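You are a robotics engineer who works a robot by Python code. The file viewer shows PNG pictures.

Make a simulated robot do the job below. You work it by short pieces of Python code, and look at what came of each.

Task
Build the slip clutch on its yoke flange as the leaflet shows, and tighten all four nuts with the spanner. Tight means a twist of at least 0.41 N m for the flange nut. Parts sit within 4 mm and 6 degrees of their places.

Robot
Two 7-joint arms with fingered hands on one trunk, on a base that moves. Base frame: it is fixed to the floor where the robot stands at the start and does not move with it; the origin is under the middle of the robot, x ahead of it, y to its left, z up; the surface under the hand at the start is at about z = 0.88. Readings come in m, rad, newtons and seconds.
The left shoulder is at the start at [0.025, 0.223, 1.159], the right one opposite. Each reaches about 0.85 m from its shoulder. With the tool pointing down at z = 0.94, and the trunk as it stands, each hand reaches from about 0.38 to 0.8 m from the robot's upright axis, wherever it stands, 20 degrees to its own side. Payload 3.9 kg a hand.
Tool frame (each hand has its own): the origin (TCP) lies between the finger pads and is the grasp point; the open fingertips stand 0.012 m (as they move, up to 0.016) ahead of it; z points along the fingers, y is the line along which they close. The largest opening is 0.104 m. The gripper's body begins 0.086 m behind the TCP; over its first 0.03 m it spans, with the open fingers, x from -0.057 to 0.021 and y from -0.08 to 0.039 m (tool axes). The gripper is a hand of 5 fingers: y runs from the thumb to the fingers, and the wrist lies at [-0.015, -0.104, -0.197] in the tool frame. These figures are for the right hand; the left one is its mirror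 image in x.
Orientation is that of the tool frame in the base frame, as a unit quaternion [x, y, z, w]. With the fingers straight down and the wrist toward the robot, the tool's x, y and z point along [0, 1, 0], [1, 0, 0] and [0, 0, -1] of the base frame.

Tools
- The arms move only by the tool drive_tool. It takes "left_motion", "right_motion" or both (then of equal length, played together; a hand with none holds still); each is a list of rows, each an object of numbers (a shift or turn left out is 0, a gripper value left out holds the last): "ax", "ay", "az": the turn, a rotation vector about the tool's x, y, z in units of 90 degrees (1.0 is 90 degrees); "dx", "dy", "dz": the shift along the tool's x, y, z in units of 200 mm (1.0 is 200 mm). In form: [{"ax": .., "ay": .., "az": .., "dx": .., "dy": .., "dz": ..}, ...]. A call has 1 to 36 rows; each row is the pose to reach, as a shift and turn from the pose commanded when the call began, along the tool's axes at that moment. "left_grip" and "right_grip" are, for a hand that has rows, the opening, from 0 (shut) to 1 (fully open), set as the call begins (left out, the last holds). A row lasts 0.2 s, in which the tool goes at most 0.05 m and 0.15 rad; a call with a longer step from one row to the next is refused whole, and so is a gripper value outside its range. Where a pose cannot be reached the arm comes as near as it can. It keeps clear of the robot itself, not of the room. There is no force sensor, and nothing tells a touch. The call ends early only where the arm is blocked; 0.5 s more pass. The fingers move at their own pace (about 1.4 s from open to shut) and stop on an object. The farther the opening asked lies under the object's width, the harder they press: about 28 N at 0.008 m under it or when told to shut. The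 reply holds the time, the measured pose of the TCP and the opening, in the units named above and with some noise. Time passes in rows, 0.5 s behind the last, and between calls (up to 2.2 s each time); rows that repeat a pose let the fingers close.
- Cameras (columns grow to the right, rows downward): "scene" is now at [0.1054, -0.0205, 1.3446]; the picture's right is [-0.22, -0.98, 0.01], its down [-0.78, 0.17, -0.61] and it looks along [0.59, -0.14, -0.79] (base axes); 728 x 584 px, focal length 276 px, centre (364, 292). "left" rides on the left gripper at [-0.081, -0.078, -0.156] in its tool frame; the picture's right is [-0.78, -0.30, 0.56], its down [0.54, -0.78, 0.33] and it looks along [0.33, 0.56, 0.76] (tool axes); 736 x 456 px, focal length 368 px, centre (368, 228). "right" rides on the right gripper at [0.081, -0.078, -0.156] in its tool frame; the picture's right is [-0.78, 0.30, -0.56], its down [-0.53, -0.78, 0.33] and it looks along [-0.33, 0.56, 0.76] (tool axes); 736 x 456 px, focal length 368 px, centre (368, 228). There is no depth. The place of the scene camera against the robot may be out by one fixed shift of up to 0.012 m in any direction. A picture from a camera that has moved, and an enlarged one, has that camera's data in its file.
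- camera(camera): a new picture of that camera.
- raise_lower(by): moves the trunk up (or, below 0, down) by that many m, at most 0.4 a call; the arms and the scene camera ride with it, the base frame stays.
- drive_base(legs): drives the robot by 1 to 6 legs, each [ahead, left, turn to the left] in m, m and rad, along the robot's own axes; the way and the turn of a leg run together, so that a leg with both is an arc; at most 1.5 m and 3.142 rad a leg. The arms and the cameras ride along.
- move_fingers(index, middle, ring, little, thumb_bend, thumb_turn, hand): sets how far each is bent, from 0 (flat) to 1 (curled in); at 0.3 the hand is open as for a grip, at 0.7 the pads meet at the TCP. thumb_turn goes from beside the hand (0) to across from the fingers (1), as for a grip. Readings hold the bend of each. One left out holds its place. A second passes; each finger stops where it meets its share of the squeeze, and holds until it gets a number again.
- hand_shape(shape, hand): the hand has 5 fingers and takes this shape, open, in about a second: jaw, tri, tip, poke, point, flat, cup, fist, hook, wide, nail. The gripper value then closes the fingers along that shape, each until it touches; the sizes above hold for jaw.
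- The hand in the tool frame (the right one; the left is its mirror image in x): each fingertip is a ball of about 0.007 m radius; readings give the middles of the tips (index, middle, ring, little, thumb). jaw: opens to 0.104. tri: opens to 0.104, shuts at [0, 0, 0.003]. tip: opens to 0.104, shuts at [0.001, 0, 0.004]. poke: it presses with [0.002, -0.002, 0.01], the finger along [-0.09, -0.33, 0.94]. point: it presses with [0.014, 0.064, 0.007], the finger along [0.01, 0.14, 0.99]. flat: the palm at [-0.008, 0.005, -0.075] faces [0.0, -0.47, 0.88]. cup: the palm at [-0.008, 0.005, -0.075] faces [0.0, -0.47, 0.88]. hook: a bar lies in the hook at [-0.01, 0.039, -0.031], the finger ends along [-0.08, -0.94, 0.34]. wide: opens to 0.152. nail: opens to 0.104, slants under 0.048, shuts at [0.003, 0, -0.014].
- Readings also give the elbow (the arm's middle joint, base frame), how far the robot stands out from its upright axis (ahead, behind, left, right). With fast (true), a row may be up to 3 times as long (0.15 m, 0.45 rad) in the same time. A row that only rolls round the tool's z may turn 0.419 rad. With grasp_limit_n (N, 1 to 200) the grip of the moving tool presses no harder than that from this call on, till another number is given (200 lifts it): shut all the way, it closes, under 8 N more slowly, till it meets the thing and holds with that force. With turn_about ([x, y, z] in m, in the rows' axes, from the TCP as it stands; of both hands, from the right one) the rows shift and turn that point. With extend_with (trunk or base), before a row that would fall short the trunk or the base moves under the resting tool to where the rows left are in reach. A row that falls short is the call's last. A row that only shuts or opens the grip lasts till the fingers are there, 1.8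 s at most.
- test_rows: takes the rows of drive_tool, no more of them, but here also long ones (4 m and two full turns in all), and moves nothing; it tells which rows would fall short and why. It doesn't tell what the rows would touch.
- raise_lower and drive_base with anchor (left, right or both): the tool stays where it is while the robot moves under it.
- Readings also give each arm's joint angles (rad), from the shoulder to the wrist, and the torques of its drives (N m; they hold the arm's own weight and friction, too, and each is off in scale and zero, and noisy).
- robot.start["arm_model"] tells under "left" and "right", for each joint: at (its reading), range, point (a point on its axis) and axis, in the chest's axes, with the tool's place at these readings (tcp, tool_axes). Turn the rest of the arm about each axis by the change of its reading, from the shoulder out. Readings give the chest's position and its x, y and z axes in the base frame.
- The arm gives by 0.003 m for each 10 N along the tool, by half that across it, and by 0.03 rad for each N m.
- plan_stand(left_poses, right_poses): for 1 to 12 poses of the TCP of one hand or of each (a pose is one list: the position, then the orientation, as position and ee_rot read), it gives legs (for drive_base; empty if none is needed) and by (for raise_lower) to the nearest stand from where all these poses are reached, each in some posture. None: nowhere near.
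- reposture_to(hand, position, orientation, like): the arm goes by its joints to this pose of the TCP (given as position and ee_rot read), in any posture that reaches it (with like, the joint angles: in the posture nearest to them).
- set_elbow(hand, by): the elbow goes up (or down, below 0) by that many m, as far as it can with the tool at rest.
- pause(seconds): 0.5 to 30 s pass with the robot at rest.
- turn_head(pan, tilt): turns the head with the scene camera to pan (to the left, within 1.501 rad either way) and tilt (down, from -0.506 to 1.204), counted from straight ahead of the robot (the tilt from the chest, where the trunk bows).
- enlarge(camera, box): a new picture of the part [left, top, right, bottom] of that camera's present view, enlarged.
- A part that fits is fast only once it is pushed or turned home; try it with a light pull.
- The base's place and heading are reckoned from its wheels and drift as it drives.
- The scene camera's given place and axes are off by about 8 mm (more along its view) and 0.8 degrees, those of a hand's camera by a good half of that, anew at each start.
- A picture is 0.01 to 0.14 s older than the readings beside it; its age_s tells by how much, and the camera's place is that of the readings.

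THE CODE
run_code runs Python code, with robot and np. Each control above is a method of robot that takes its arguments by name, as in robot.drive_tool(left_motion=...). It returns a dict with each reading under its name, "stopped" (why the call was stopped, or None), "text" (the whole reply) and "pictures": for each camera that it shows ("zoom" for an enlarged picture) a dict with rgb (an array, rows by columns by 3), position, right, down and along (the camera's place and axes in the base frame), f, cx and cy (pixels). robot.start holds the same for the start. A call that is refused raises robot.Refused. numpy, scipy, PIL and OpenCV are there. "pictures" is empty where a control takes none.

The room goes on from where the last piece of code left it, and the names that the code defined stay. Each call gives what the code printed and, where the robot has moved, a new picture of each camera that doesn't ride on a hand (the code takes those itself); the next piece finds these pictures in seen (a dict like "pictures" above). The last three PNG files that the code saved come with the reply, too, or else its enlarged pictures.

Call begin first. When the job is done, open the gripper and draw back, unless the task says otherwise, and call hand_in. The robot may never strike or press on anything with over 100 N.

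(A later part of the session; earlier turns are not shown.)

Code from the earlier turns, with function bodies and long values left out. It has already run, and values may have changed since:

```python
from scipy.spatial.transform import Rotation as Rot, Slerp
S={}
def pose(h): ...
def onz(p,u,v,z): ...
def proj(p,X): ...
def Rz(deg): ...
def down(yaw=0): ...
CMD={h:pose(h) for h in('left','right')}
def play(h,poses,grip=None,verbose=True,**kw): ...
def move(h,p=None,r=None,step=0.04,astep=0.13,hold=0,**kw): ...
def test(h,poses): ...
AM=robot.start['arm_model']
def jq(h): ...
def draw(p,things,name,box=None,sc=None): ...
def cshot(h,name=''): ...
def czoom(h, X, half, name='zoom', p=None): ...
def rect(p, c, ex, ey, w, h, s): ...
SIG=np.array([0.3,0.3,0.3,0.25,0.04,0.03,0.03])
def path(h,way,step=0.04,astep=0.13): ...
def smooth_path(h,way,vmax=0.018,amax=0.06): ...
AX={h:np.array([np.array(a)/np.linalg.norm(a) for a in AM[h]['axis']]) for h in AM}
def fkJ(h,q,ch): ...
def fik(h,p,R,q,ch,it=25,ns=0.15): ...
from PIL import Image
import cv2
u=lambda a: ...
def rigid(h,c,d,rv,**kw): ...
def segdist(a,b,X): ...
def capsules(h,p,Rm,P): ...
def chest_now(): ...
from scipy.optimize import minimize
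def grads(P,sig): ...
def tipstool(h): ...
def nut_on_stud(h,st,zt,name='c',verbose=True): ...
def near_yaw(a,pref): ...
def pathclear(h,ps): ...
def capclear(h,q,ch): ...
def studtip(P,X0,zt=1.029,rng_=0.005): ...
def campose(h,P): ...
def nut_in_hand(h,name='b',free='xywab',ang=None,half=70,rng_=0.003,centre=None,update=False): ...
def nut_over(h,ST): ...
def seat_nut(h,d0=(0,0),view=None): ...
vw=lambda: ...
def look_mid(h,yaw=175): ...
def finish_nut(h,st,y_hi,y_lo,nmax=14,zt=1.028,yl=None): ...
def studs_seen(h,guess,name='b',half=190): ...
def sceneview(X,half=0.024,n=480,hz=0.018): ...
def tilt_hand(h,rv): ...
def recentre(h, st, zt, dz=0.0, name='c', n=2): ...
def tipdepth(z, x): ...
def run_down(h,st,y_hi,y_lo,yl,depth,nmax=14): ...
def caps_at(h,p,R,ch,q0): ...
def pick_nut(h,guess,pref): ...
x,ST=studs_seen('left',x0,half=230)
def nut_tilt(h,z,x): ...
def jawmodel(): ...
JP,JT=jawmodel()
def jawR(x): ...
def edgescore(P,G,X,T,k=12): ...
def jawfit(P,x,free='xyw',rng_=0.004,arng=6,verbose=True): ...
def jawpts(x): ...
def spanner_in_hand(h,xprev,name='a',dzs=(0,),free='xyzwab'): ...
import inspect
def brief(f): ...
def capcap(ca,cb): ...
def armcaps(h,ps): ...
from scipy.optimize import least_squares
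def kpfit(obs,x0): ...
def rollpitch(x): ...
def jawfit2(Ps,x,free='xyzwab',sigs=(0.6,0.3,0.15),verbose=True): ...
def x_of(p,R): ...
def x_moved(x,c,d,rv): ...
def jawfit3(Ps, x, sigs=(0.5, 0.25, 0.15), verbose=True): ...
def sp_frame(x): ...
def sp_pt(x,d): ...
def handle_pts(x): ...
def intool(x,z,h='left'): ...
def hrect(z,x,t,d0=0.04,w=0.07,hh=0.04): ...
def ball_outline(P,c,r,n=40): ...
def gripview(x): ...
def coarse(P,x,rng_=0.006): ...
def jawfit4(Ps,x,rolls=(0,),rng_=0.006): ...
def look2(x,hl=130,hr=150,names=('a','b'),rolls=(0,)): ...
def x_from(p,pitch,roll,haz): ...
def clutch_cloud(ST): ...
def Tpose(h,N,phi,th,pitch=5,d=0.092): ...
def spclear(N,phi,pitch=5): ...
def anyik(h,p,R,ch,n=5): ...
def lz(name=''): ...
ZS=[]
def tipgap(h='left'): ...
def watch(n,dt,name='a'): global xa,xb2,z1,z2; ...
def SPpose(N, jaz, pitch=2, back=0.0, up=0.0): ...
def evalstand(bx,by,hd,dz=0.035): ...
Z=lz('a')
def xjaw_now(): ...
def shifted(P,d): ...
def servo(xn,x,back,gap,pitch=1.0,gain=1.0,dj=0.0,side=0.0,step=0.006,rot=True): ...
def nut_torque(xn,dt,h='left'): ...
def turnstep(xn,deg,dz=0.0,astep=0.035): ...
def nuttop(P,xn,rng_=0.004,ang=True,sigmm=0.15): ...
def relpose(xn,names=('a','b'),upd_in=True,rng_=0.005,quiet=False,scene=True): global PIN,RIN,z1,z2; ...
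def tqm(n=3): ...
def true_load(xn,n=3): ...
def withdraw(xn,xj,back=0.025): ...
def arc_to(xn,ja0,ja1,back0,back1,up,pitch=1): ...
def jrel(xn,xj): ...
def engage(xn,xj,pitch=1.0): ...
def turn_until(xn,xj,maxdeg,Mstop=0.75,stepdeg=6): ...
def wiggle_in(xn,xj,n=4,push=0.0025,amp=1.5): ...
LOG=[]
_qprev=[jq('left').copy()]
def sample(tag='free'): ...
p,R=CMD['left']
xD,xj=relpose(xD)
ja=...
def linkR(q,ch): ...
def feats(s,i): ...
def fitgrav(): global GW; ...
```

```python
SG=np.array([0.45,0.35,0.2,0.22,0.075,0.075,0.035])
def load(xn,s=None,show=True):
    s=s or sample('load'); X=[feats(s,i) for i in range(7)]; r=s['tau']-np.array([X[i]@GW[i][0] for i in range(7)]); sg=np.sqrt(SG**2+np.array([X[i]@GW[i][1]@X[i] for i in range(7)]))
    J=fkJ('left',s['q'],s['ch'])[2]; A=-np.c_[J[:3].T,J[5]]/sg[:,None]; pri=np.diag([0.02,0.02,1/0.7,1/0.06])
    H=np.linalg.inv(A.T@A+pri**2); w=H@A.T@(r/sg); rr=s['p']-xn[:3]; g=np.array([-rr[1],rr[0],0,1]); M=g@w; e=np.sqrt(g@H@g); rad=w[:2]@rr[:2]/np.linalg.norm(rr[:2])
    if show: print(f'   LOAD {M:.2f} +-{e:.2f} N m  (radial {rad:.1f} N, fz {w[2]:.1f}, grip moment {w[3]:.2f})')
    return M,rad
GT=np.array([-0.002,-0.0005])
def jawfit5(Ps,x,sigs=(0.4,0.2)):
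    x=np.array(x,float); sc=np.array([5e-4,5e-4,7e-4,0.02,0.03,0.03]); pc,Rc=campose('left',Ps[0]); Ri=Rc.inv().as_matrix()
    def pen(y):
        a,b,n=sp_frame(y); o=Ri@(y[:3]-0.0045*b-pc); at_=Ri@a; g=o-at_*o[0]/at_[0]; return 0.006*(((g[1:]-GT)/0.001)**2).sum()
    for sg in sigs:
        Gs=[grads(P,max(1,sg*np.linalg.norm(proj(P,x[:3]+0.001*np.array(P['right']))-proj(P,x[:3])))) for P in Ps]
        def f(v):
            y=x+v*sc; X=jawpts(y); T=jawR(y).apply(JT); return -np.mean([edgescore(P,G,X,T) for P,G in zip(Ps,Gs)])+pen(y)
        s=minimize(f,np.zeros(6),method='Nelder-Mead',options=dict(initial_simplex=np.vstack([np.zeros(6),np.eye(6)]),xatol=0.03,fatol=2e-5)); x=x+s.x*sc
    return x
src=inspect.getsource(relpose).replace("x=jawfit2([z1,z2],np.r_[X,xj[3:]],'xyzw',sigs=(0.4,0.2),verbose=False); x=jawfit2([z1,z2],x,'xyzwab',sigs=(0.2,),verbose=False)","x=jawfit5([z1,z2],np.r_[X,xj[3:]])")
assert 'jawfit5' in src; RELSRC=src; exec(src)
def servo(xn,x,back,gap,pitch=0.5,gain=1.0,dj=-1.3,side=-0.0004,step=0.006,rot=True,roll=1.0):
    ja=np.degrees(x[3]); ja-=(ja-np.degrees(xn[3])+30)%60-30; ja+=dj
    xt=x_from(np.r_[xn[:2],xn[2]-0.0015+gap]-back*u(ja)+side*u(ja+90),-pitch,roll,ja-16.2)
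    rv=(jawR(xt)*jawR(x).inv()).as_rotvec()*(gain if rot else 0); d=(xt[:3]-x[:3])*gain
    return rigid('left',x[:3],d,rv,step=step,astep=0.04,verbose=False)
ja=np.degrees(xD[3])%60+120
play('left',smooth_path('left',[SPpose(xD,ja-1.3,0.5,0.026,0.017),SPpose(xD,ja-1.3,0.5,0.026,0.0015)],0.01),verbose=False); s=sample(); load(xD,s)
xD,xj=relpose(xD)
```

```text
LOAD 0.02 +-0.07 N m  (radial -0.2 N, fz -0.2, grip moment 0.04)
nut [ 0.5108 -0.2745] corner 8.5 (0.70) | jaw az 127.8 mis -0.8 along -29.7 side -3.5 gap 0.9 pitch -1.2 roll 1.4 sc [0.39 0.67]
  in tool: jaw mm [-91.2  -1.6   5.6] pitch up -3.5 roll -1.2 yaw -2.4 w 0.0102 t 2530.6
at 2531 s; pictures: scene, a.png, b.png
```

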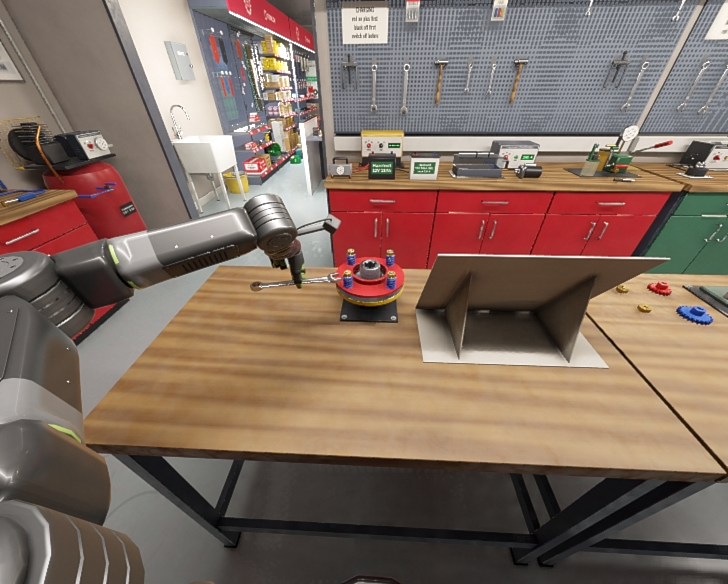

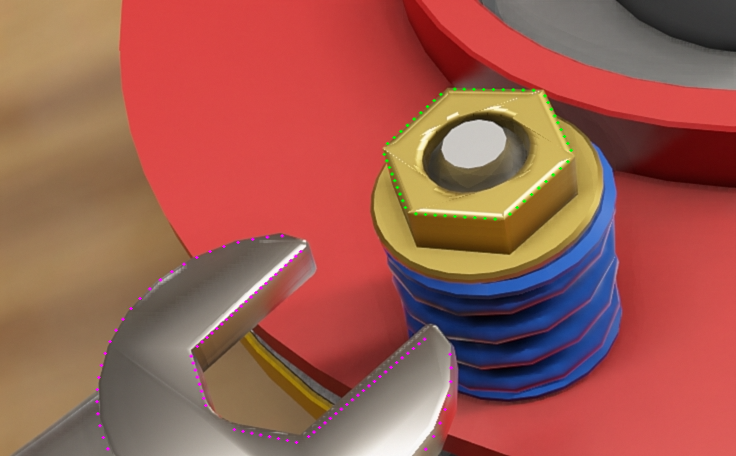

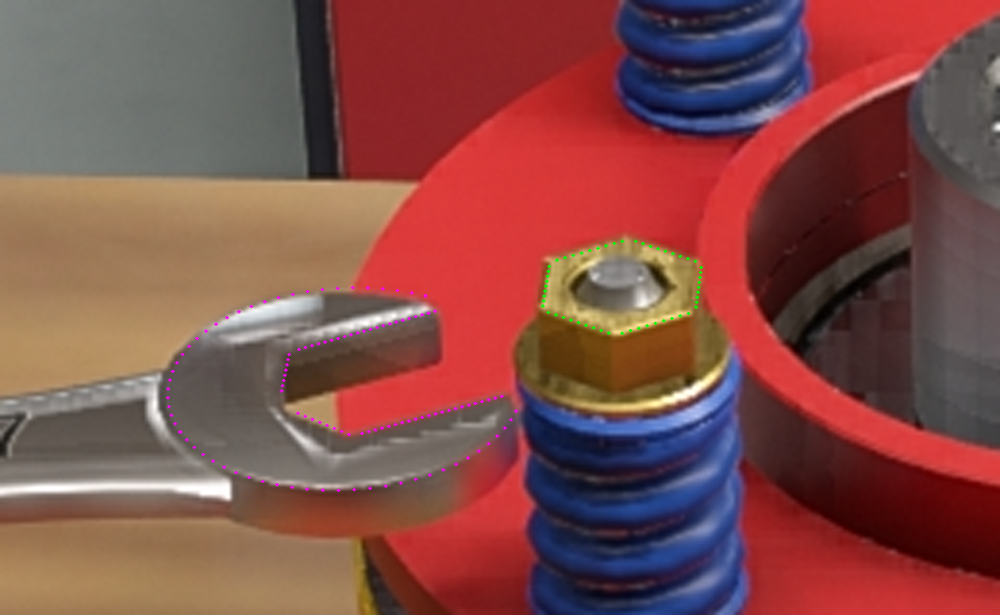

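```python
RELSRC=RELSRC.replace("(x[2]-0.0065-1.0196)","(x[2]+0.0015-n1[2])"); exec(RELSRC)
xD[2]=1.0272
def push_wiggle(xn,xj,dist,amp=1.3,dz=0.0):
    ja=np.degrees(xj[3]); p,R=CMD['left']; pat=[-1,-1,0,1,1,0]; n=6 if dist<0.005 else 12; ps=[]
    for k in range(n):
        t=min(1,(k+1)/(n-1)); Rr=Rz(amp*pat[k%6]); ps.append((Rr.apply(p+t*(dist*u(ja)+[0,0,dz])-xn[:3])+xn[:3],Rr*R))
    play('left',ps,verbose=False)
def engage(xn,xj,pitch=0.5):
    servo(xn,xj,0.0195,0.0016,pitch=pitch); sample(); xn,xj=relpose(xn,names=('',''))
    for att in range(4):
        for k in range(2):
            d=jrel(xn,xj); mis=(np.degrees(xj[3]-xn[3])+30)%60-30
            if abs(d[1]+0.0004)<0.0008 and abs(xj[2]+0.0015-xn[2]-0.0016)<0.001 and abs(mis+1.3)<2.2: break
            servo(xn,xj,0.0185,0.0016,pitch=pitch,rot=abs(mis+1.3)>1.8); xn,xj=relpose(xn,names=('',''))
        servo(xn,xj,0.0130,0.0016,rot=False,step=0.006); xn,xj=relpose(xn,names=('','')); M,rad=load(xn); d=jrel(xn,xj)
        if d[0]>-0.0148 and abs(d[1]+0.0004)<0.0009: break
        print('blocked'); p,R=CMD['left']; move('left',p-0.0065*u(np.degrees(xj[3])),step=0.007,verbose=False); xn,xj=relpose(xn,names=('',''))
    else: return xn,xj,False
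    for k in range(5):
        d=jrel(xn,xj)
        if d[0]>-0.0008: break
        lag=max(0,rad)*0.0008
        push_wiggle(xn,xj,max(0.0005,min(0.007,0.0005-d[0])-lag),dz=-0.0004 if xj[2]+0.0015-xn[2]>0.001 else 0); xn,xj=relpose(xn); M,rad=load(xn)
    return xn,xj,jrel(xn,xj)[0]>-0.0015
xD,xj,ok=engage(xD,xj); print(ok)
if ok:
    for k in range(7):
        turnstep(xD,-1.5); load(xD); 
        if k%2==0: xD,xj=relpose(xD)
```

```text
nut [ 0.5105 -0.2748] corner 7.8 (0.72) | jaw az 128.1 mis 0.4 along -18.8 side -0.1 gap 1.0 pitch -1.6 roll -0.5 sc [0.51 0.65]
  in tool: jaw mm [-91.4  -0.2   7.4] pitch up -4.5 roll -2.9 yaw -1.7 w 0.0102 t 2531.4
nut [ 0.5095 -0.2753] corner 9.4 (0.75) | jaw az 128.6 mis -0.8 along -13.0 side -0.0 gap 1.1 pitch -2.3 roll 0.0 sc [0.64 0.66]
  in tool: jaw mm [-92.1   0.1   9.2] pitch up -5.3 roll -2.4 yaw -1.2 w 0.0082 t 2532.0
   LOAD -0.02 +-0.07 N m  (radial -0.1 N, fz -0.3, grip moment -0.04)
nut [ 0.5092 -0.2754] corner 9.1 (0.75) | jaw az 128.1 mis -1.0 along -5.9 side -0.3 gap 1.2 pitch -1.4 roll -0.0 sc [0.65 0.66]
  in tool: jaw mm [-92.2  -0.6   8. ] pitch up -4.6 roll -2.2 yaw -1.6 w 0.0081 t 2534.8
   LOAD 0.01 +-0.06 N m  (radial 0.0 N, fz -0.1, grip moment 0.02)
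nut [ 0.5088 -0.2749] corner 8.3 (0.76) | jaw az 127.6 mis -0.7 along 0.6 side -0.9 gap 2.1 pitch -1.4 roll -1.0 sc [0.64 0.6 ]
  in tool: jaw mm [-92.1  -0.8   7.1] pitch up -4.6 roll -3.3 yaw -2.1 w 0.008 t 2537.6
   LOAD 0.02 +-0.06 N m  (radial 1.1 N, fz 0.1, grip moment -0.01)
True
   LOAD 0.12 +-0.06 N m  (radial 0.1 N, fz 0.4, grip moment -0.01)
nut [ 0.5096 -0.2744] corner 8.6 (0.77) | jaw az 126.9 mis -1.7 along 0.7 side -0.2 gap 0.7 pitch -2.4 roll 0.4 sc [0.64 0.64]
  in tool: jaw mm [-92.2   0.2   9.2] pitch up -5.5 roll -1.8 yaw -1.3 w 0.008 t 2538.2
   LOAD 0.19 +-0.06 N m  (radial -0.8 N, fz 0.2, grip moment 0.03)
   LOAD 0.33 +-0.06 N m  (radial 0.3 N, fz -0.1, grip moment 0.02)
nut [ 0.5091 -0.2747] corner 7.9 (0.77) | jaw az 124.4 mis -3.4 along 0.7 side -0.4 gap 1.1 pitch -1.4 roll 0.7 sc [0.63 0.65]
  in tool: jaw mm [-92.    0.7   7.7] pitch up -4.5 roll -1.3 yaw -0.9 w 0.0074 t 2539.2
   LOAD 0.41 +-0.06 N m  (radial -0.4 N, fz -0.1, grip moment 0.06)
   LOAD 0.47 +-0.06 N m  (radial 0.5 N, fz 0.3, grip moment 0.06)
nut [ 0.5096 -0.2748] corner 5.2 (0.78) | jaw az 121.8 mis -3.4 along 0.7 side -0.3 gap 0.8 pitch -1.9 roll 1.4 sc [0.64 0.63]
  in tool: jaw mm [-92.2   1.4   8.1] pitch up -5.0 roll -0.5 yaw -0.5 w 0.0073 t 2540.3
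   LOAD 0.48 +-0.06 N m  (radial -0.8 N, fz -0.1, grip moment 0.07)
   LOAD 0.51 +-0.06 N m  (radial -1.1 N, fz 0.0, grip moment 0.05)
nut [ 0.5106 -0.2752] corner 3.2 (0.76) | jaw az 118.9 mis -4.2 along 0.8 side -0.5 gap 0.9 pitch -1.5 roll 1.2 sc [0.62 0.62]
  in tool: jaw mm [-92.1   1.5   7.2] pitch up -4.5 roll -1.2 yaw -0.3 w 0.0085 t 2541.3
at 2541 s; pictures: scene, a.png, b.png
```

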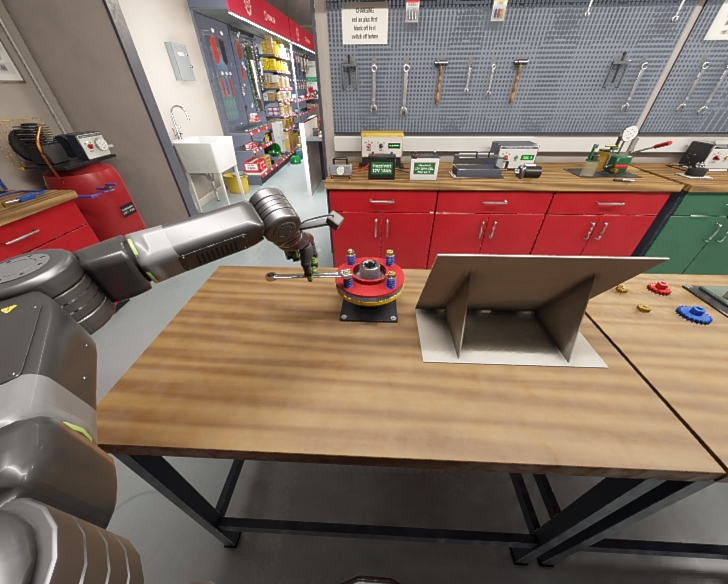

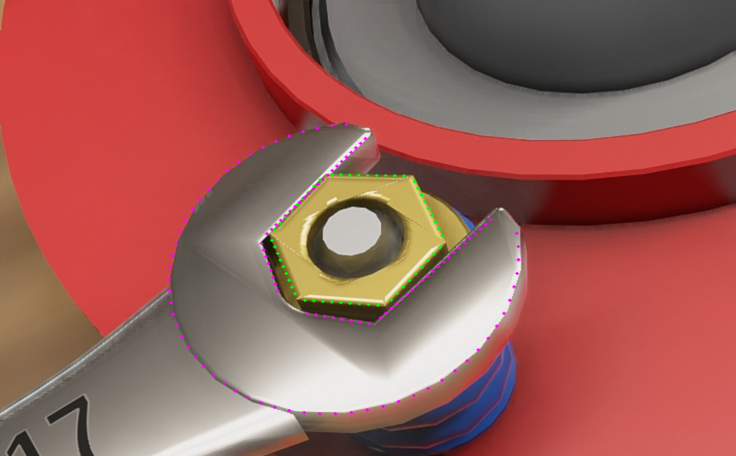

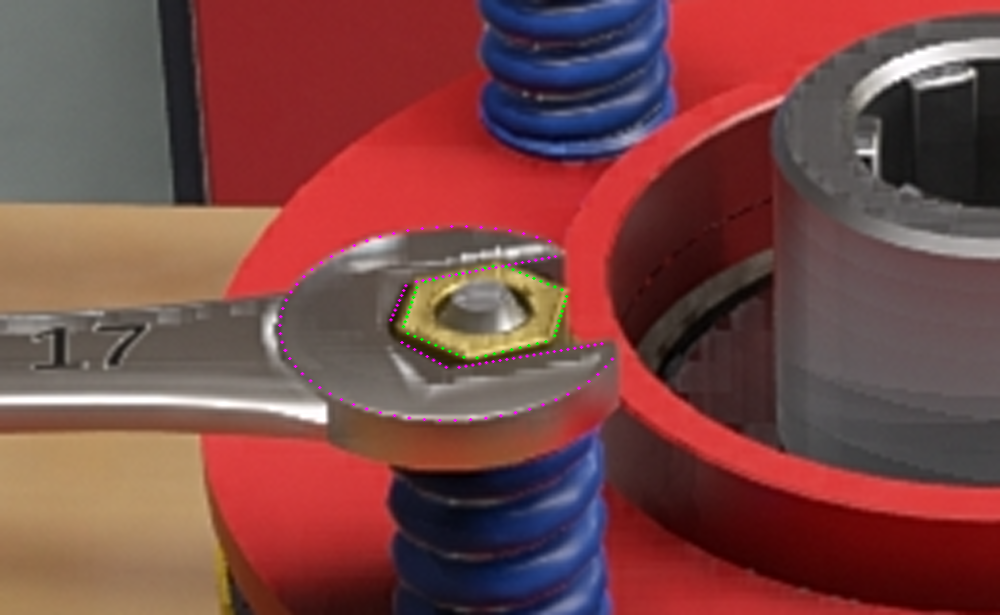

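```python
HIST={k:[] for k in 'ABCD'}
def turn_until(xn,xj,maxdeg,nm,Mstop=0.68,stepdeg=6,every=2):
    done=0; k=0; Ms=[]
    while done<maxdeg-0.5:
        s=min(stepdeg,maxdeg-done); turnstep(xn,-s); done+=s; k+=1
        M,rad=load(xn,show=False); Ms.append(M); print(f'--- {done:.0f} deg load {M:.2f} radial {rad:.1f} w {S["left_width"]} gap {tipgap()*1000:.1f}')
        stop=np.mean(Ms[-2:])>Mstop or M>0.9 or tipgap()<0.0235
        if k%every==0 or stop or done>=maxdeg-0.5:
            xn,xj=relpose(xn); d=jrel(xn,xj); HIST[nm].append((np.degrees(xn[3])%60,M))
            if d[0]<-0.0025 or xj[2]+0.0015-xn[2]>0.0035: stop=True
        if stop: break
    return xn,xj,Ms
xD,xj,Ms=turn_until(xD,xj,52,'D')
Z2=lz(''); g=[cv2.cvtColor(z['rgb'],cv2.COLOR_RGB2GRAY) for z in (Z,Z2)]
Image.fromarray(np.dstack([g[0],g[1],g[1]])[200:,:400]).resize((1200,768),Image.BICUBIC).save('c.png'); print((tipstool('left')[[0,1,4]]*1000).round(1))
```

```text
--- 6 deg load 0.79 radial -1.6 w 0.009 gap 27.1
nut [ 0.5102 -0.2762] corner 57.8 (0.77) | jaw az 113.4 mis -4.5 along 0.9 side -0.7 gap 1.2 pitch -1.7 roll 1.4 sc [0.61 0.63]
  in tool: jaw mm [-92.2   2.6   7.5] pitch up -4.8 roll -0.8 yaw 0.1 w 0.009 t 2542.4
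[[ -8.1   9.6   4.7]
 [  8.4  10.    4.2]
 [ -1.8 -17.3   3.6]]
at 2542 s; pictures: scene, a.png, b.png, c.png
```

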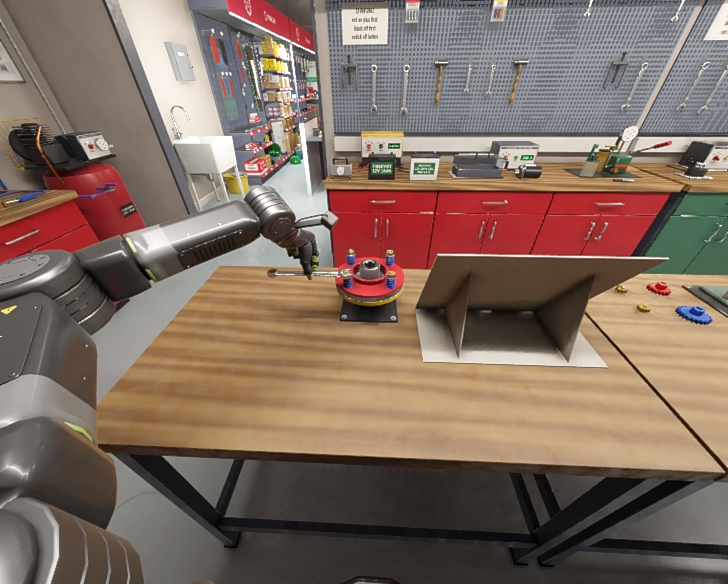

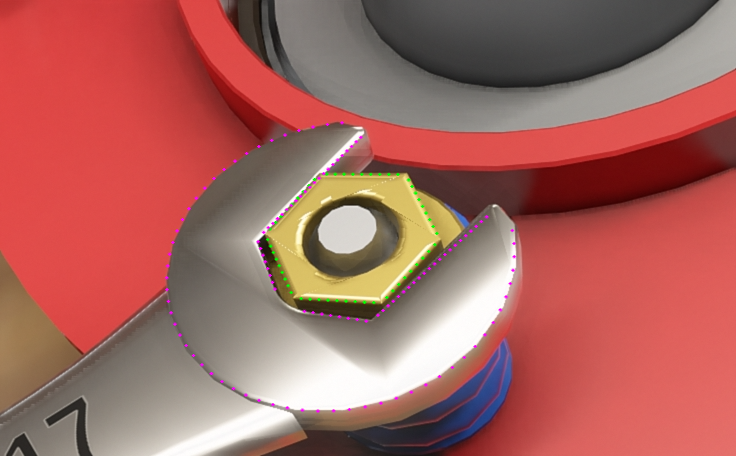

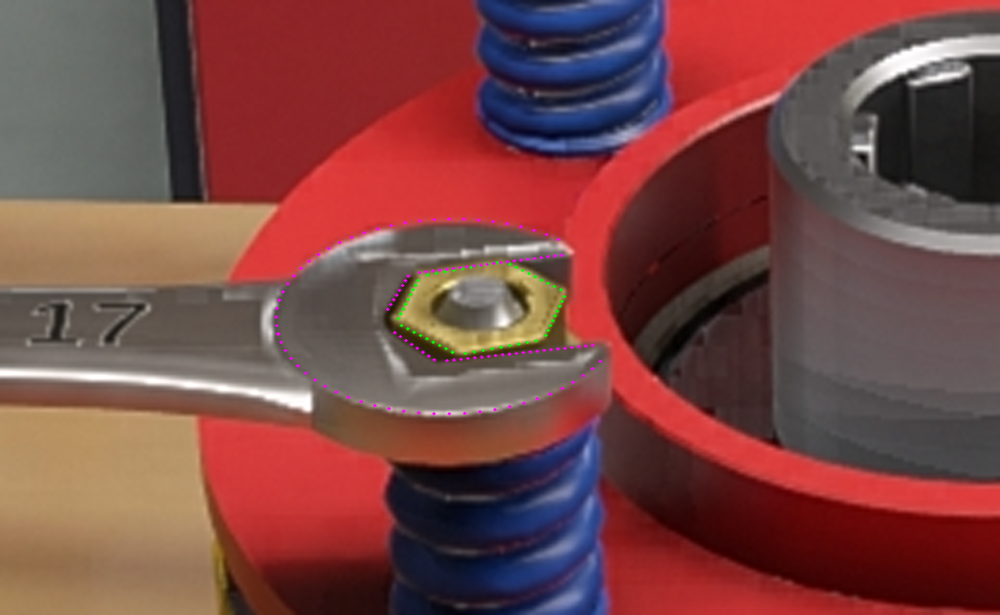

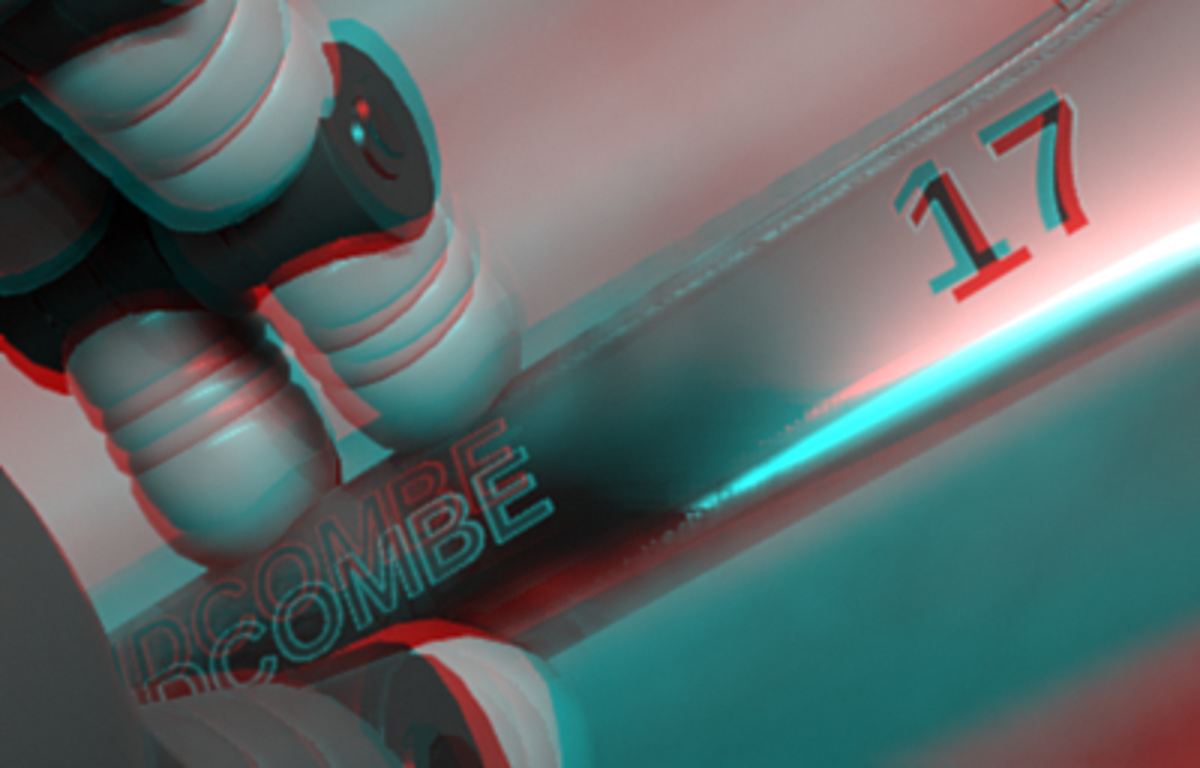

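```python
for k in range(2):
    play('left',[CMD['left']],verbose=False); load(xD)
for k in range(3):
    turnstep(xD,-1.5); M,rad=load(xD); xD,xj=relpose(xD,names=('',''))
    if M>0.85: break
turnstep(xD,+4.5); load(xD); xD,xj=relpose(xD)
def gripcheck(name='c'):
    Z2=lz(''); g=[cv2.cvtColor(z['rgb'],cv2.COLOR_RGB2GRAY) for z in (Z,Z2)]
    Image.fromarray(np.hstack([Z['rgb'][250:,:260],Z2['rgb'][250:,:260]])).resize((1300,515),Image.BICUBIC).save(name+'.png'); print((tipstool('left')[[0,1,4]]*1000).round(1))
gripcheck()
```

```text
LOAD 0.70 +-0.06 N m  (radial -1.7 N, fz 0.6, grip moment 0.05)
   LOAD 0.56 +-0.06 N m  (radial -1.9 N, fz 0.2, grip moment 0.03)
   LOAD 0.50 +-0.06 N m  (radial -2.1 N, fz 0.1, grip moment 0.08)
nut [ 0.5089 -0.2753] corner 55.7 (0.77) | jaw az 111.7 mis -4.0 along 0.5 side -0.5 gap 0.6 pitch -2.4 roll 2.4 sc [0.55 0.67]
  in tool: jaw mm [-91.7   2.7   9. ] pitch up -5.7 roll 0.3 yaw -0.0 w 0.0093 t 2543.4
   LOAD 0.58 +-0.06 N m  (radial -2.3 N, fz 0.3, grip moment 0.08)
nut [ 0.5092 -0.276 ] corner 53.8 (0.75) | jaw az 110.0 mis -3.8 along 0.6 side -0.8 gap 1.1 pitch -2.0 roll 2.5 sc [0.55 0.66]
  in tool: jaw mm [-91.9   2.1   8.2] pitch up -5.2 roll 0.4 yaw -0.2 w 0.0093 t 2543.9
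   LOAD 0.55 +-0.06 N m  (radial -2.9 N, fz 0.3, grip moment 0.09)
nut [ 0.5103 -0.274 ] corner 52.4 (0.76) | jaw az 108.5 mis -3.9 along 0.8 side -0.4 gap 0.8 pitch -1.7 roll 1.5 sc [0.6  0.65]
  in tool: jaw mm [-92.1   1.9   7.9] pitch up -5.1 roll -0.4 yaw -0.4 w 0.0093 t 2544.5
   LOAD 0.05 +-0.06 N m  (radial 0.1 N, fz 1.2, grip moment -0.00)
nut [ 0.5093 -0.2757] corner 51.4 (0.75) | jaw az 109.0 mis -2.5 along 0.9 side -4.5 gap 3.9 pitch 0.1 roll -0.9 sc [0.28 0.36]
  in tool: jaw mm [-94.2  -4.5   4.6] pitch up -2.9 roll -3.3 yaw -4.3 w 0.0051 t 2545.7
[[-7.7  4.8  2.5]
 [ 9.9  4.9  1.8]
 [-0.1 -1.2 -0.8]]
at 2546 s; pictures: scene, a.png, b.png, c.png
```

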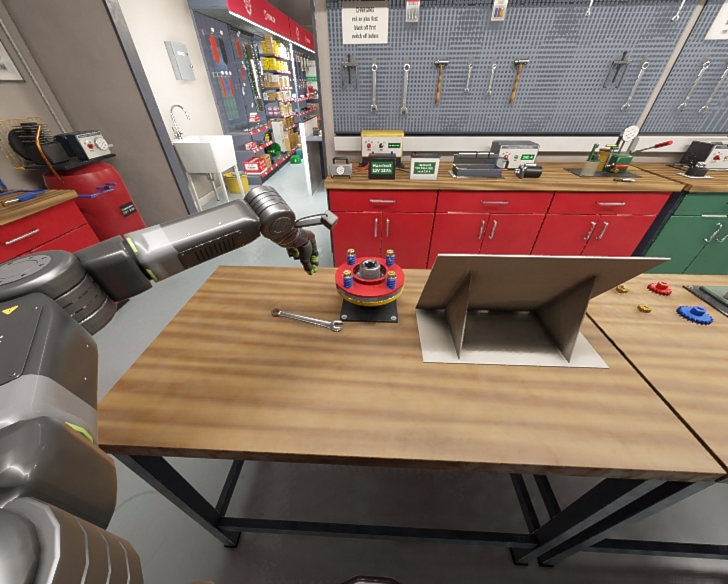

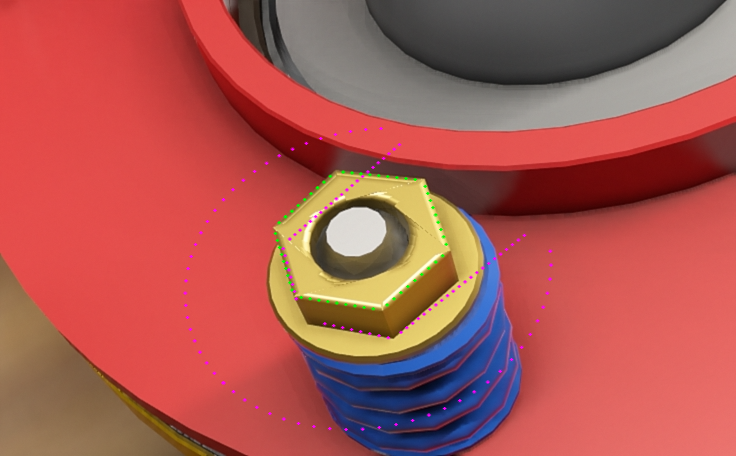

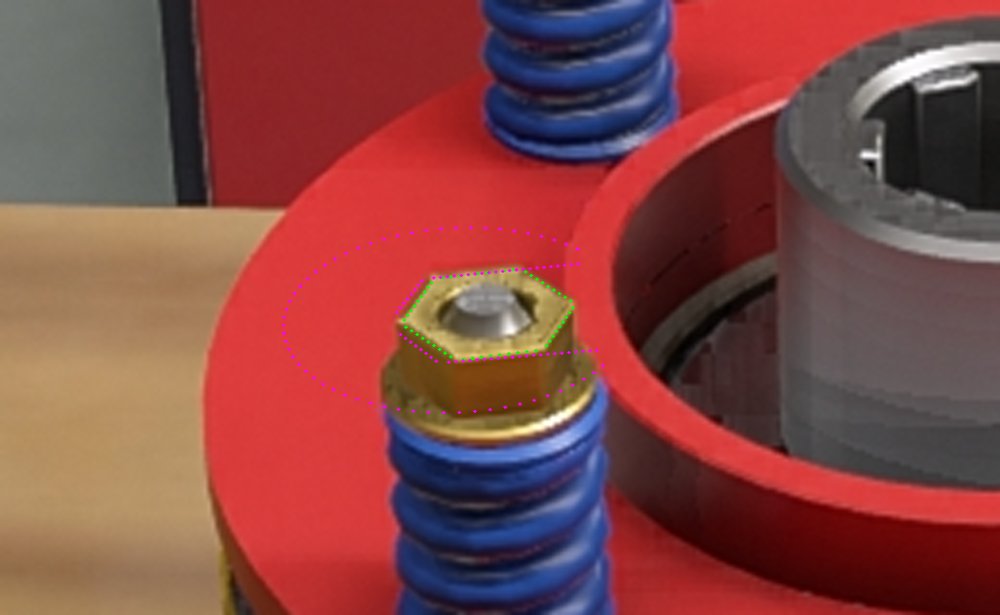

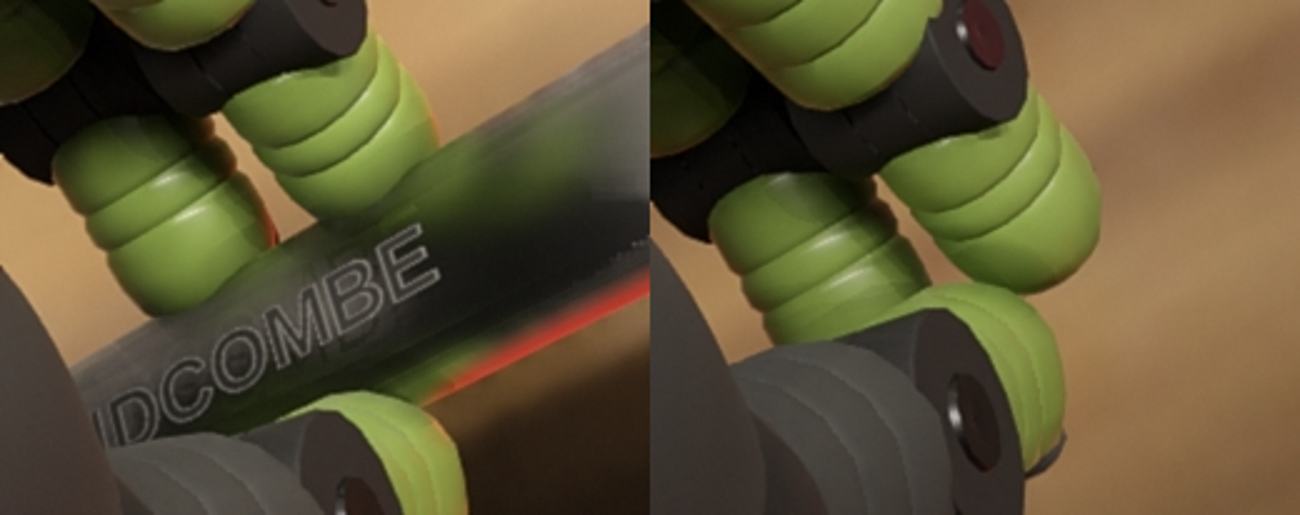

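```python
move('left',CMD['left'][0]+[0.02,-0.03,0.04],step=0.02,grip=0.3)
P=cshot('left','a')
Ps=cshot('scene','')
X1=onz(Ps,338,326,0.885); X2=onz(Ps,276,313,0.885); print(X1,X2)
zs=czoom('scene',(X1+X2)/2,70,'b'); zc=czoom('scene',np.r_[ST[:,:2].mean(0),0.97],61,'c')
```

```text
left at [ 0.5393 -0.3953  1.0689] err mm [-0.4 -0.2 -0.5] deg [-0.1  0.1  0.1] w 0.0305 t 2547.2
[ 0.5527 -0.285   0.885 ] [ 0.5309 -0.4741  0.885 ]
at 2547 s; pictures: scene, a.png, b.png, c.png
```

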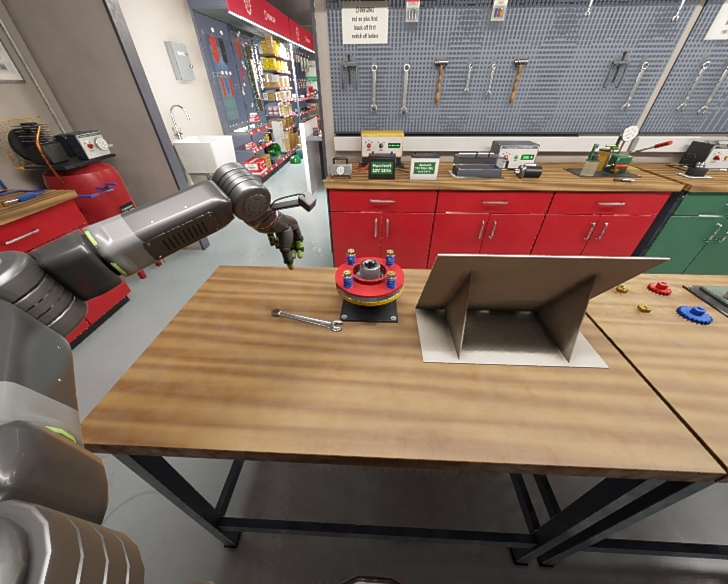

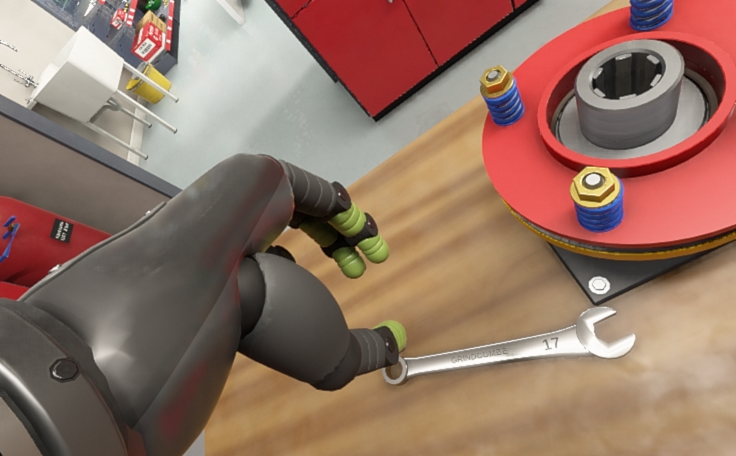

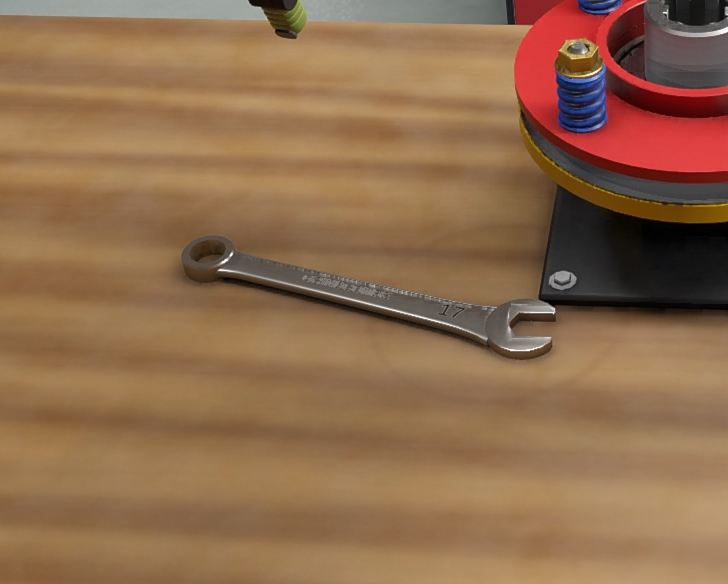

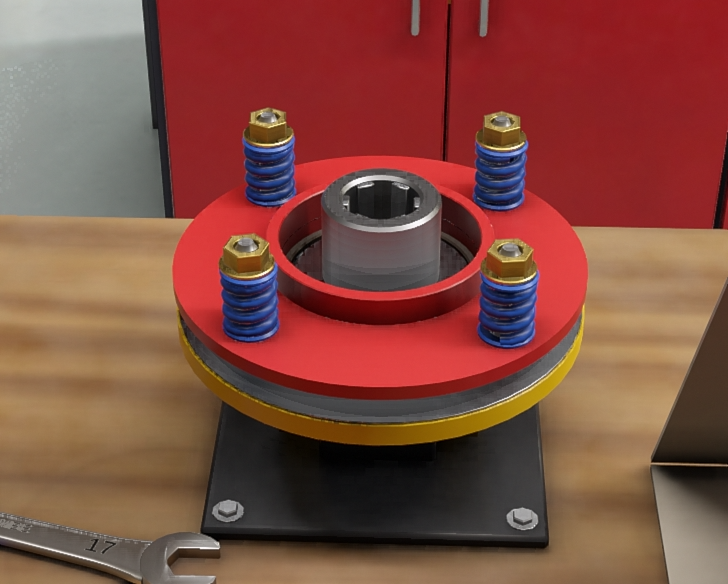

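```python
h='left'
J0=onz(P,614,333,0.8868); Rg=onz(P,396,370,0.889); haz=np.degrees(np.arctan2(*(J0-Rg)[1::-1])); print(J0,Rg,haz)
ex=u(haz); yl=haz+90
G=J0-0.10*ex
way=[(np.r_[G[:2]+[0.035,-0.01],1.02],down(yl)),(np.r_[G[:2]+[0.03,-0.005],0.935],down(yl))]
ps=path(h,way,0.025); CL=clutch_cloud(ST+[0.001,-0.004,0])
def clutchclear(h,ps):
    ch=chest_now(); q=jq(h); out=[]
    for p,R_ in ps:
        q,e,_=fik(h,np.array(p),R_,q,ch,it=14); pp,Rm,J,PP=fkJ(h,q,ch); out.append(min(segdist(a,b,CL)-r for a,b,r in capsules(h,pp,Rm,PP)))
    return np.round(out,3)
print(test(h,ps).split('\n')[0],clutchclear(h,ps))
play(h,ps,grip=0.4)
x0=np.r_[J0,np.radians(haz+16.2),0,0]
z=czoom(h,x0[:3],110,''); x0[:3]=onz(z,*proj(z,coarse(z,x0,0.008)[1]),0.8868); xs=jawfit(z,x0,'xyw',rng_=0.002); draw(z,[jawpts(xs)],'a',sc=1)
zL=czoom(h,sp_pt(xs,0.07),100,'b')
```

```text
[ 0.5614 -0.2926  0.8868] [ 0.5389 -0.4787  0.889 ] 83.0991693687821
every row is in reach [0.097 0.094 0.096 0.084 0.073 0.066 0.064]
left at [ 0.5801 -0.3974  0.9359] err mm [ 0.7 -0.6  0.9] deg [ 0.1  0.1 -0.1] w 0.0399 t 2549.3
jaw [ 0.5576 -0.2944  0.8868] az 98.1 tilt [0. 0.] score 0.645
at 2549 s; pictures: scene, a.png, b.png
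```

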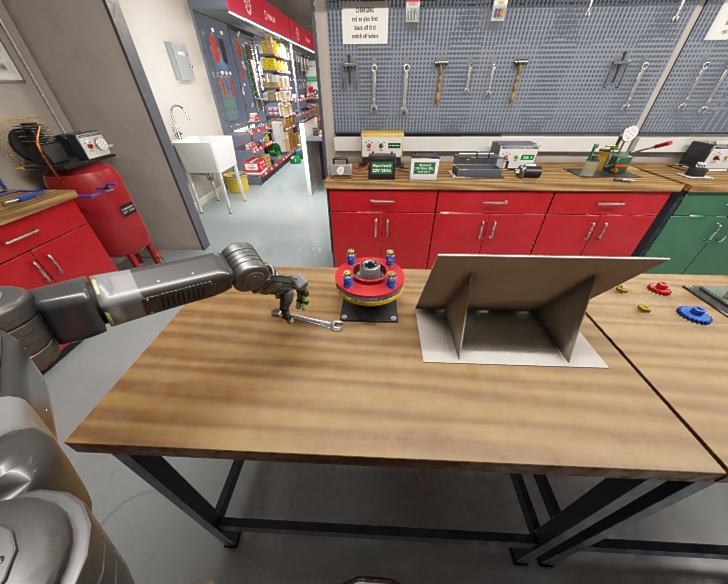

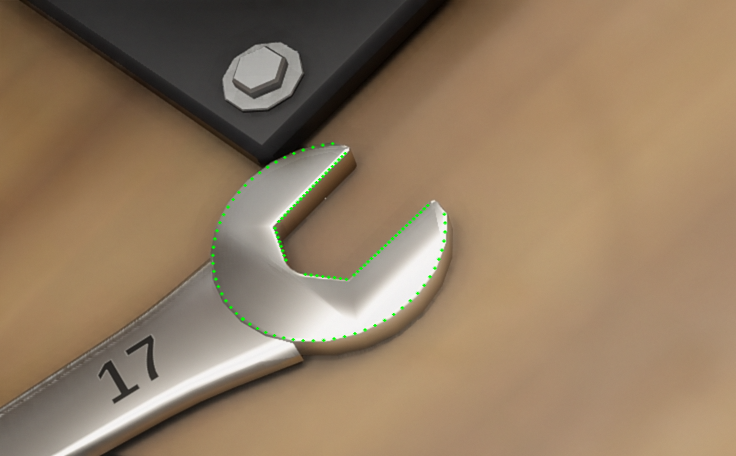

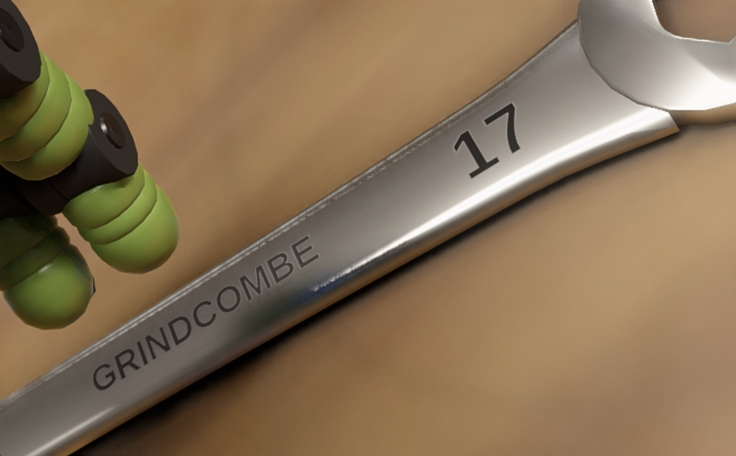

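```python
def retie(P,pc,Rc,h='left'):
    """the picture P as if the hand stood at (pc,Rc)"""
    p0,R0_=campose(h,P); D=Rc*R0_.inv(); Q=dict(P)
    Q['position']=pc+D.apply(np.array(P['position'])-p0)
    for k in ('right','down','along'): Q[k]=D.apply(np.array(P[k]))
    return Q
pc,Rc=campose(h,z); zL2=retie(zL,pc,Rc)
a_,b_,n_=sp_frame(xs); c0=xs[:3]-0.0045*b_-0.075*a_
im=rect(zL2,c0,a_,-b_,0.11,0.024,12000); gr=cv2.GaussianBlur(cv2.cvtColor(im,cv2.COLOR_RGB2GRAY).astype(np.float32),(0,0),1.2)
bg=cv2.morphologyEx(gr,cv2.MORPH_CLOSE,np.ones((25,25),np.uint8)); bg=cv2.GaussianBlur(bg,(0,0),3); dark=(gr/bg<0.72)
mask=np.zeros_like(dark); H_,W_=dark.shape; mask[H_//2-45:H_//2+45,:W_//2+20]=1; mask[H_//2-65:H_//2+60,W_//2+200:W_//2+480]=1
dark=cv2.morphologyEx((dark&mask).astype(np.uint8),cv2.MORPH_OPEN,np.ones((3,3),np.uint8))
sm=cv2.GaussianBlur(dark.astype(np.float32),(0,0),1.5); gx=cv2.Sobel(sm,cv2.CV_32F,1,0); gy=cv2.Sobel(sm,cv2.CV_32F,0,1)
cs,_=cv2.findContours(dark,cv2.RETR_LIST,cv2.CHAIN_APPROX_NONE); pts=np.vstack([c[::8,0] for c in cs if len(c)>30])
nrm=np.c_[gx[pts[:,1],pts[:,0]],gy[pts[:,1],pts[:,0]]]; okp=np.linalg.norm(nrm,axis=1)>0.5; pts=pts[okp]; nrm=nrm[okp]/np.linalg.norm(nrm[okp],axis=1)[:,None]; pf=pts+0.5-0.5*nrm
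Xw=c0+((pf[:,0]-W_/2)/12000)[:,None]*a_-((pf[:,1]-H_/2)/12000)[:,None]*b_; Tw=(-nrm[:,1])[:,None]*a_-nrm[:,0][:,None]*b_
LP=jawR(xs).inv().apply(Xw-xs[:3]); LT=jawR(xs).inv().apply(Tw); LD=-(LP@u(-16.2)); print(len(LP),LD.min(),LD.max())
v=im.copy()
for p_ in pf: cv2.circle(v,(int(p_[0]),int(p_[1])),1,(0,255,0),-1)
Image.fromarray(v).save('a.png')
```

```text
466 0.03775042460858822 0.12983332001169526
at 2549 s; pictures: a.png
```

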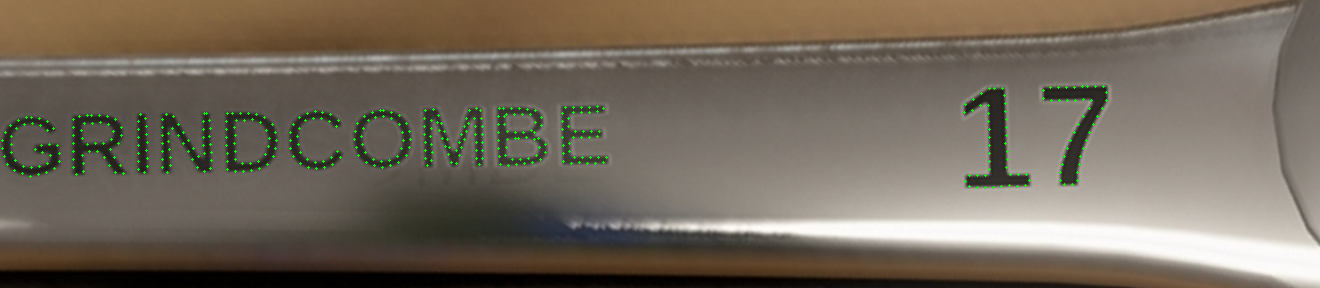

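```python
I3=Rot.identity()
def totool(P): return retie(P,np.zeros(3),I3)
MA=(LD>0.078)&(LD<0.1005); MB=LD<0.055
PATCH=[(LP[MA],LT[MA]),(LP[MB],LT[MB]),(JP,JT)]
def ingrip(P,pin,rin,name='',rng_=(0.003,0.004,0.006),roll_free=True):
    Q=totool(P); pxmm=np.linalg.norm(proj(Q,pin*0.5+0.001*np.array(Q['right']))-proj(Q,pin*0.5)); G=grads(Q,max(0.8,0.17*pxmm)); G2_=grads(Q,max(1,0.35*pxmm)); obs=[]
    r_,d_=np.array(Q['right']),np.array(Q['down'])
    for k,((X,T),rg) in enumerate(zip(PATCH,rng_)):
        Xt=pin+rin.apply(X); Tt=rin.apply(T); st=0.00025 if k<2 else 0.0005; g=np.arange(-rg,rg+1e-9,st)
        s,i,j=max((edgescore(Q,G if k<2 else G2_,Xt+i*r_+j*d_,Tt),i,j) for i in g for j in g); obs.append((X.mean(0),proj(Q,Xt.mean(0)+i*r_+j*d_),s))
    def pz(v): return pin+v[:3],Rot.from_rotvec(v[3:])*rin
    def res(v):
        p,R=pz(v); return np.r_[np.concatenate([proj(Q,p+R.apply(c))-uv for c,uv,_ in obs]),v[3]*30,v[:3]*200]
    v=least_squares(res,np.zeros(6),x_scale=[1e-3]*3+[0.02]*3).x; p1,R1=pz(v); gc=np.array([0,0,0.0])
    sc=np.array([2e-4,2e-4,5e-4,0.03,0.006,0.003])
    def pw(w):
        Rr=Rot.from_rotvec(w[3:]*sc[3:]); return Rr.apply(p1-gc)+gc+w[:3]*sc[:3]+w[2]*sc[2]*np.array([0.25,0.5,0]),Rr*R1
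    def f(w):
        p,R=pw(w); return -np.mean([edgescore(Q,G,p+R.apply(X),R.apply(T)) for X,T in PATCH])
    s=minimize(f,np.zeros(6),method='Nelder-Mead',options=dict(initial_simplex=np.vstack([np.zeros(6),np.eye(6)]),xatol=0.02,fatol=1e-5)); p,R=pw(s.x)
    a=R.apply(u(-16.2)); n=R.apply([0,0,1.0]); b=np.cross(n,a); o=p-0.0045*b; g=o-a*o[0]/a[0]
    sc3=[round(float(edgescore(Q,G,p+R.apply(X),R.apply(T))),2) for X,T in PATCH]
    print(f'  GRIP top z {g[2]*1000:.1f} y {g[1]*1000:.1f} | jaw {(p*1000).round(1)} pitch {np.degrees(np.arcsin(-a[2])):.1f} roll {np.degrees(np.arcsin(-b[2])):.1f} yaw {np.degrees(np.arctan2(a[1],-a[0])):.1f} scores {sc3}')
    if name: draw(Q,[p+R.apply(X) for X,T in PATCH],name,sc=1.5)
    return p,R,g
def inpose(jaw,pitch,roll,yaw):
    a=np.array([-np.cos(np.radians(yaw)),np.sin(np.radians(yaw)),-np.tan(np.radians(pitch))]); a/=np.linalg.norm(a); b=np.array([0,1,-np.tan(np.radians(roll))]); b-=a*(a@b); b/=np.linalg.norm(b)
    return np.array(jaw)/1000,Rot.from_matrix(np.array([a,b,np.cross(a,b)]).T)*Rz(16.2)
ingrip(ZS[0],*inpose([-92.6,0.8,-4.1],0.9,-3.6,-0.8)); ingrip(ZS[2],*inpose([-92.6,-0.3,-3.3],0.8,-2.6,-1.4))
ingrip(Z,*inpose([-93,1,2],-1.8,-3,-0.5),name='a')
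ingrip(Z2,*inpose([-92.2,2.6,7.5],-4.8,-0.8,0.1),name='b');
```

```text
GRIP top z 0.9 y -1.2 | jaw [-92.9   2.   -1.7] pitch 1.7 roll -2.3 yaw -0.8 scores [0.6, 0.82, 0.58]
  GRIP top z 1.2 y -1.3 | jaw [-92.9   0.8  -1.1] pitch 1.5 roll -1.2 yaw -1.5 scores [0.58, 0.81, 0.58]
  GRIP top z 1.9 y -0.5 | jaw [-92.7  -0.5   2.6] pitch -0.4 roll -1.0 yaw -2.8 scores [0.41, 0.8, 0.68]
  GRIP top z 1.8 y -4.3 | jaw [-92.2   3.6   9.2] pitch -4.6 roll -1.2 yaw 2.1 scores [0.42, 0.8, 0.64]
at 2549 s; pictures: a.png, b.png
```

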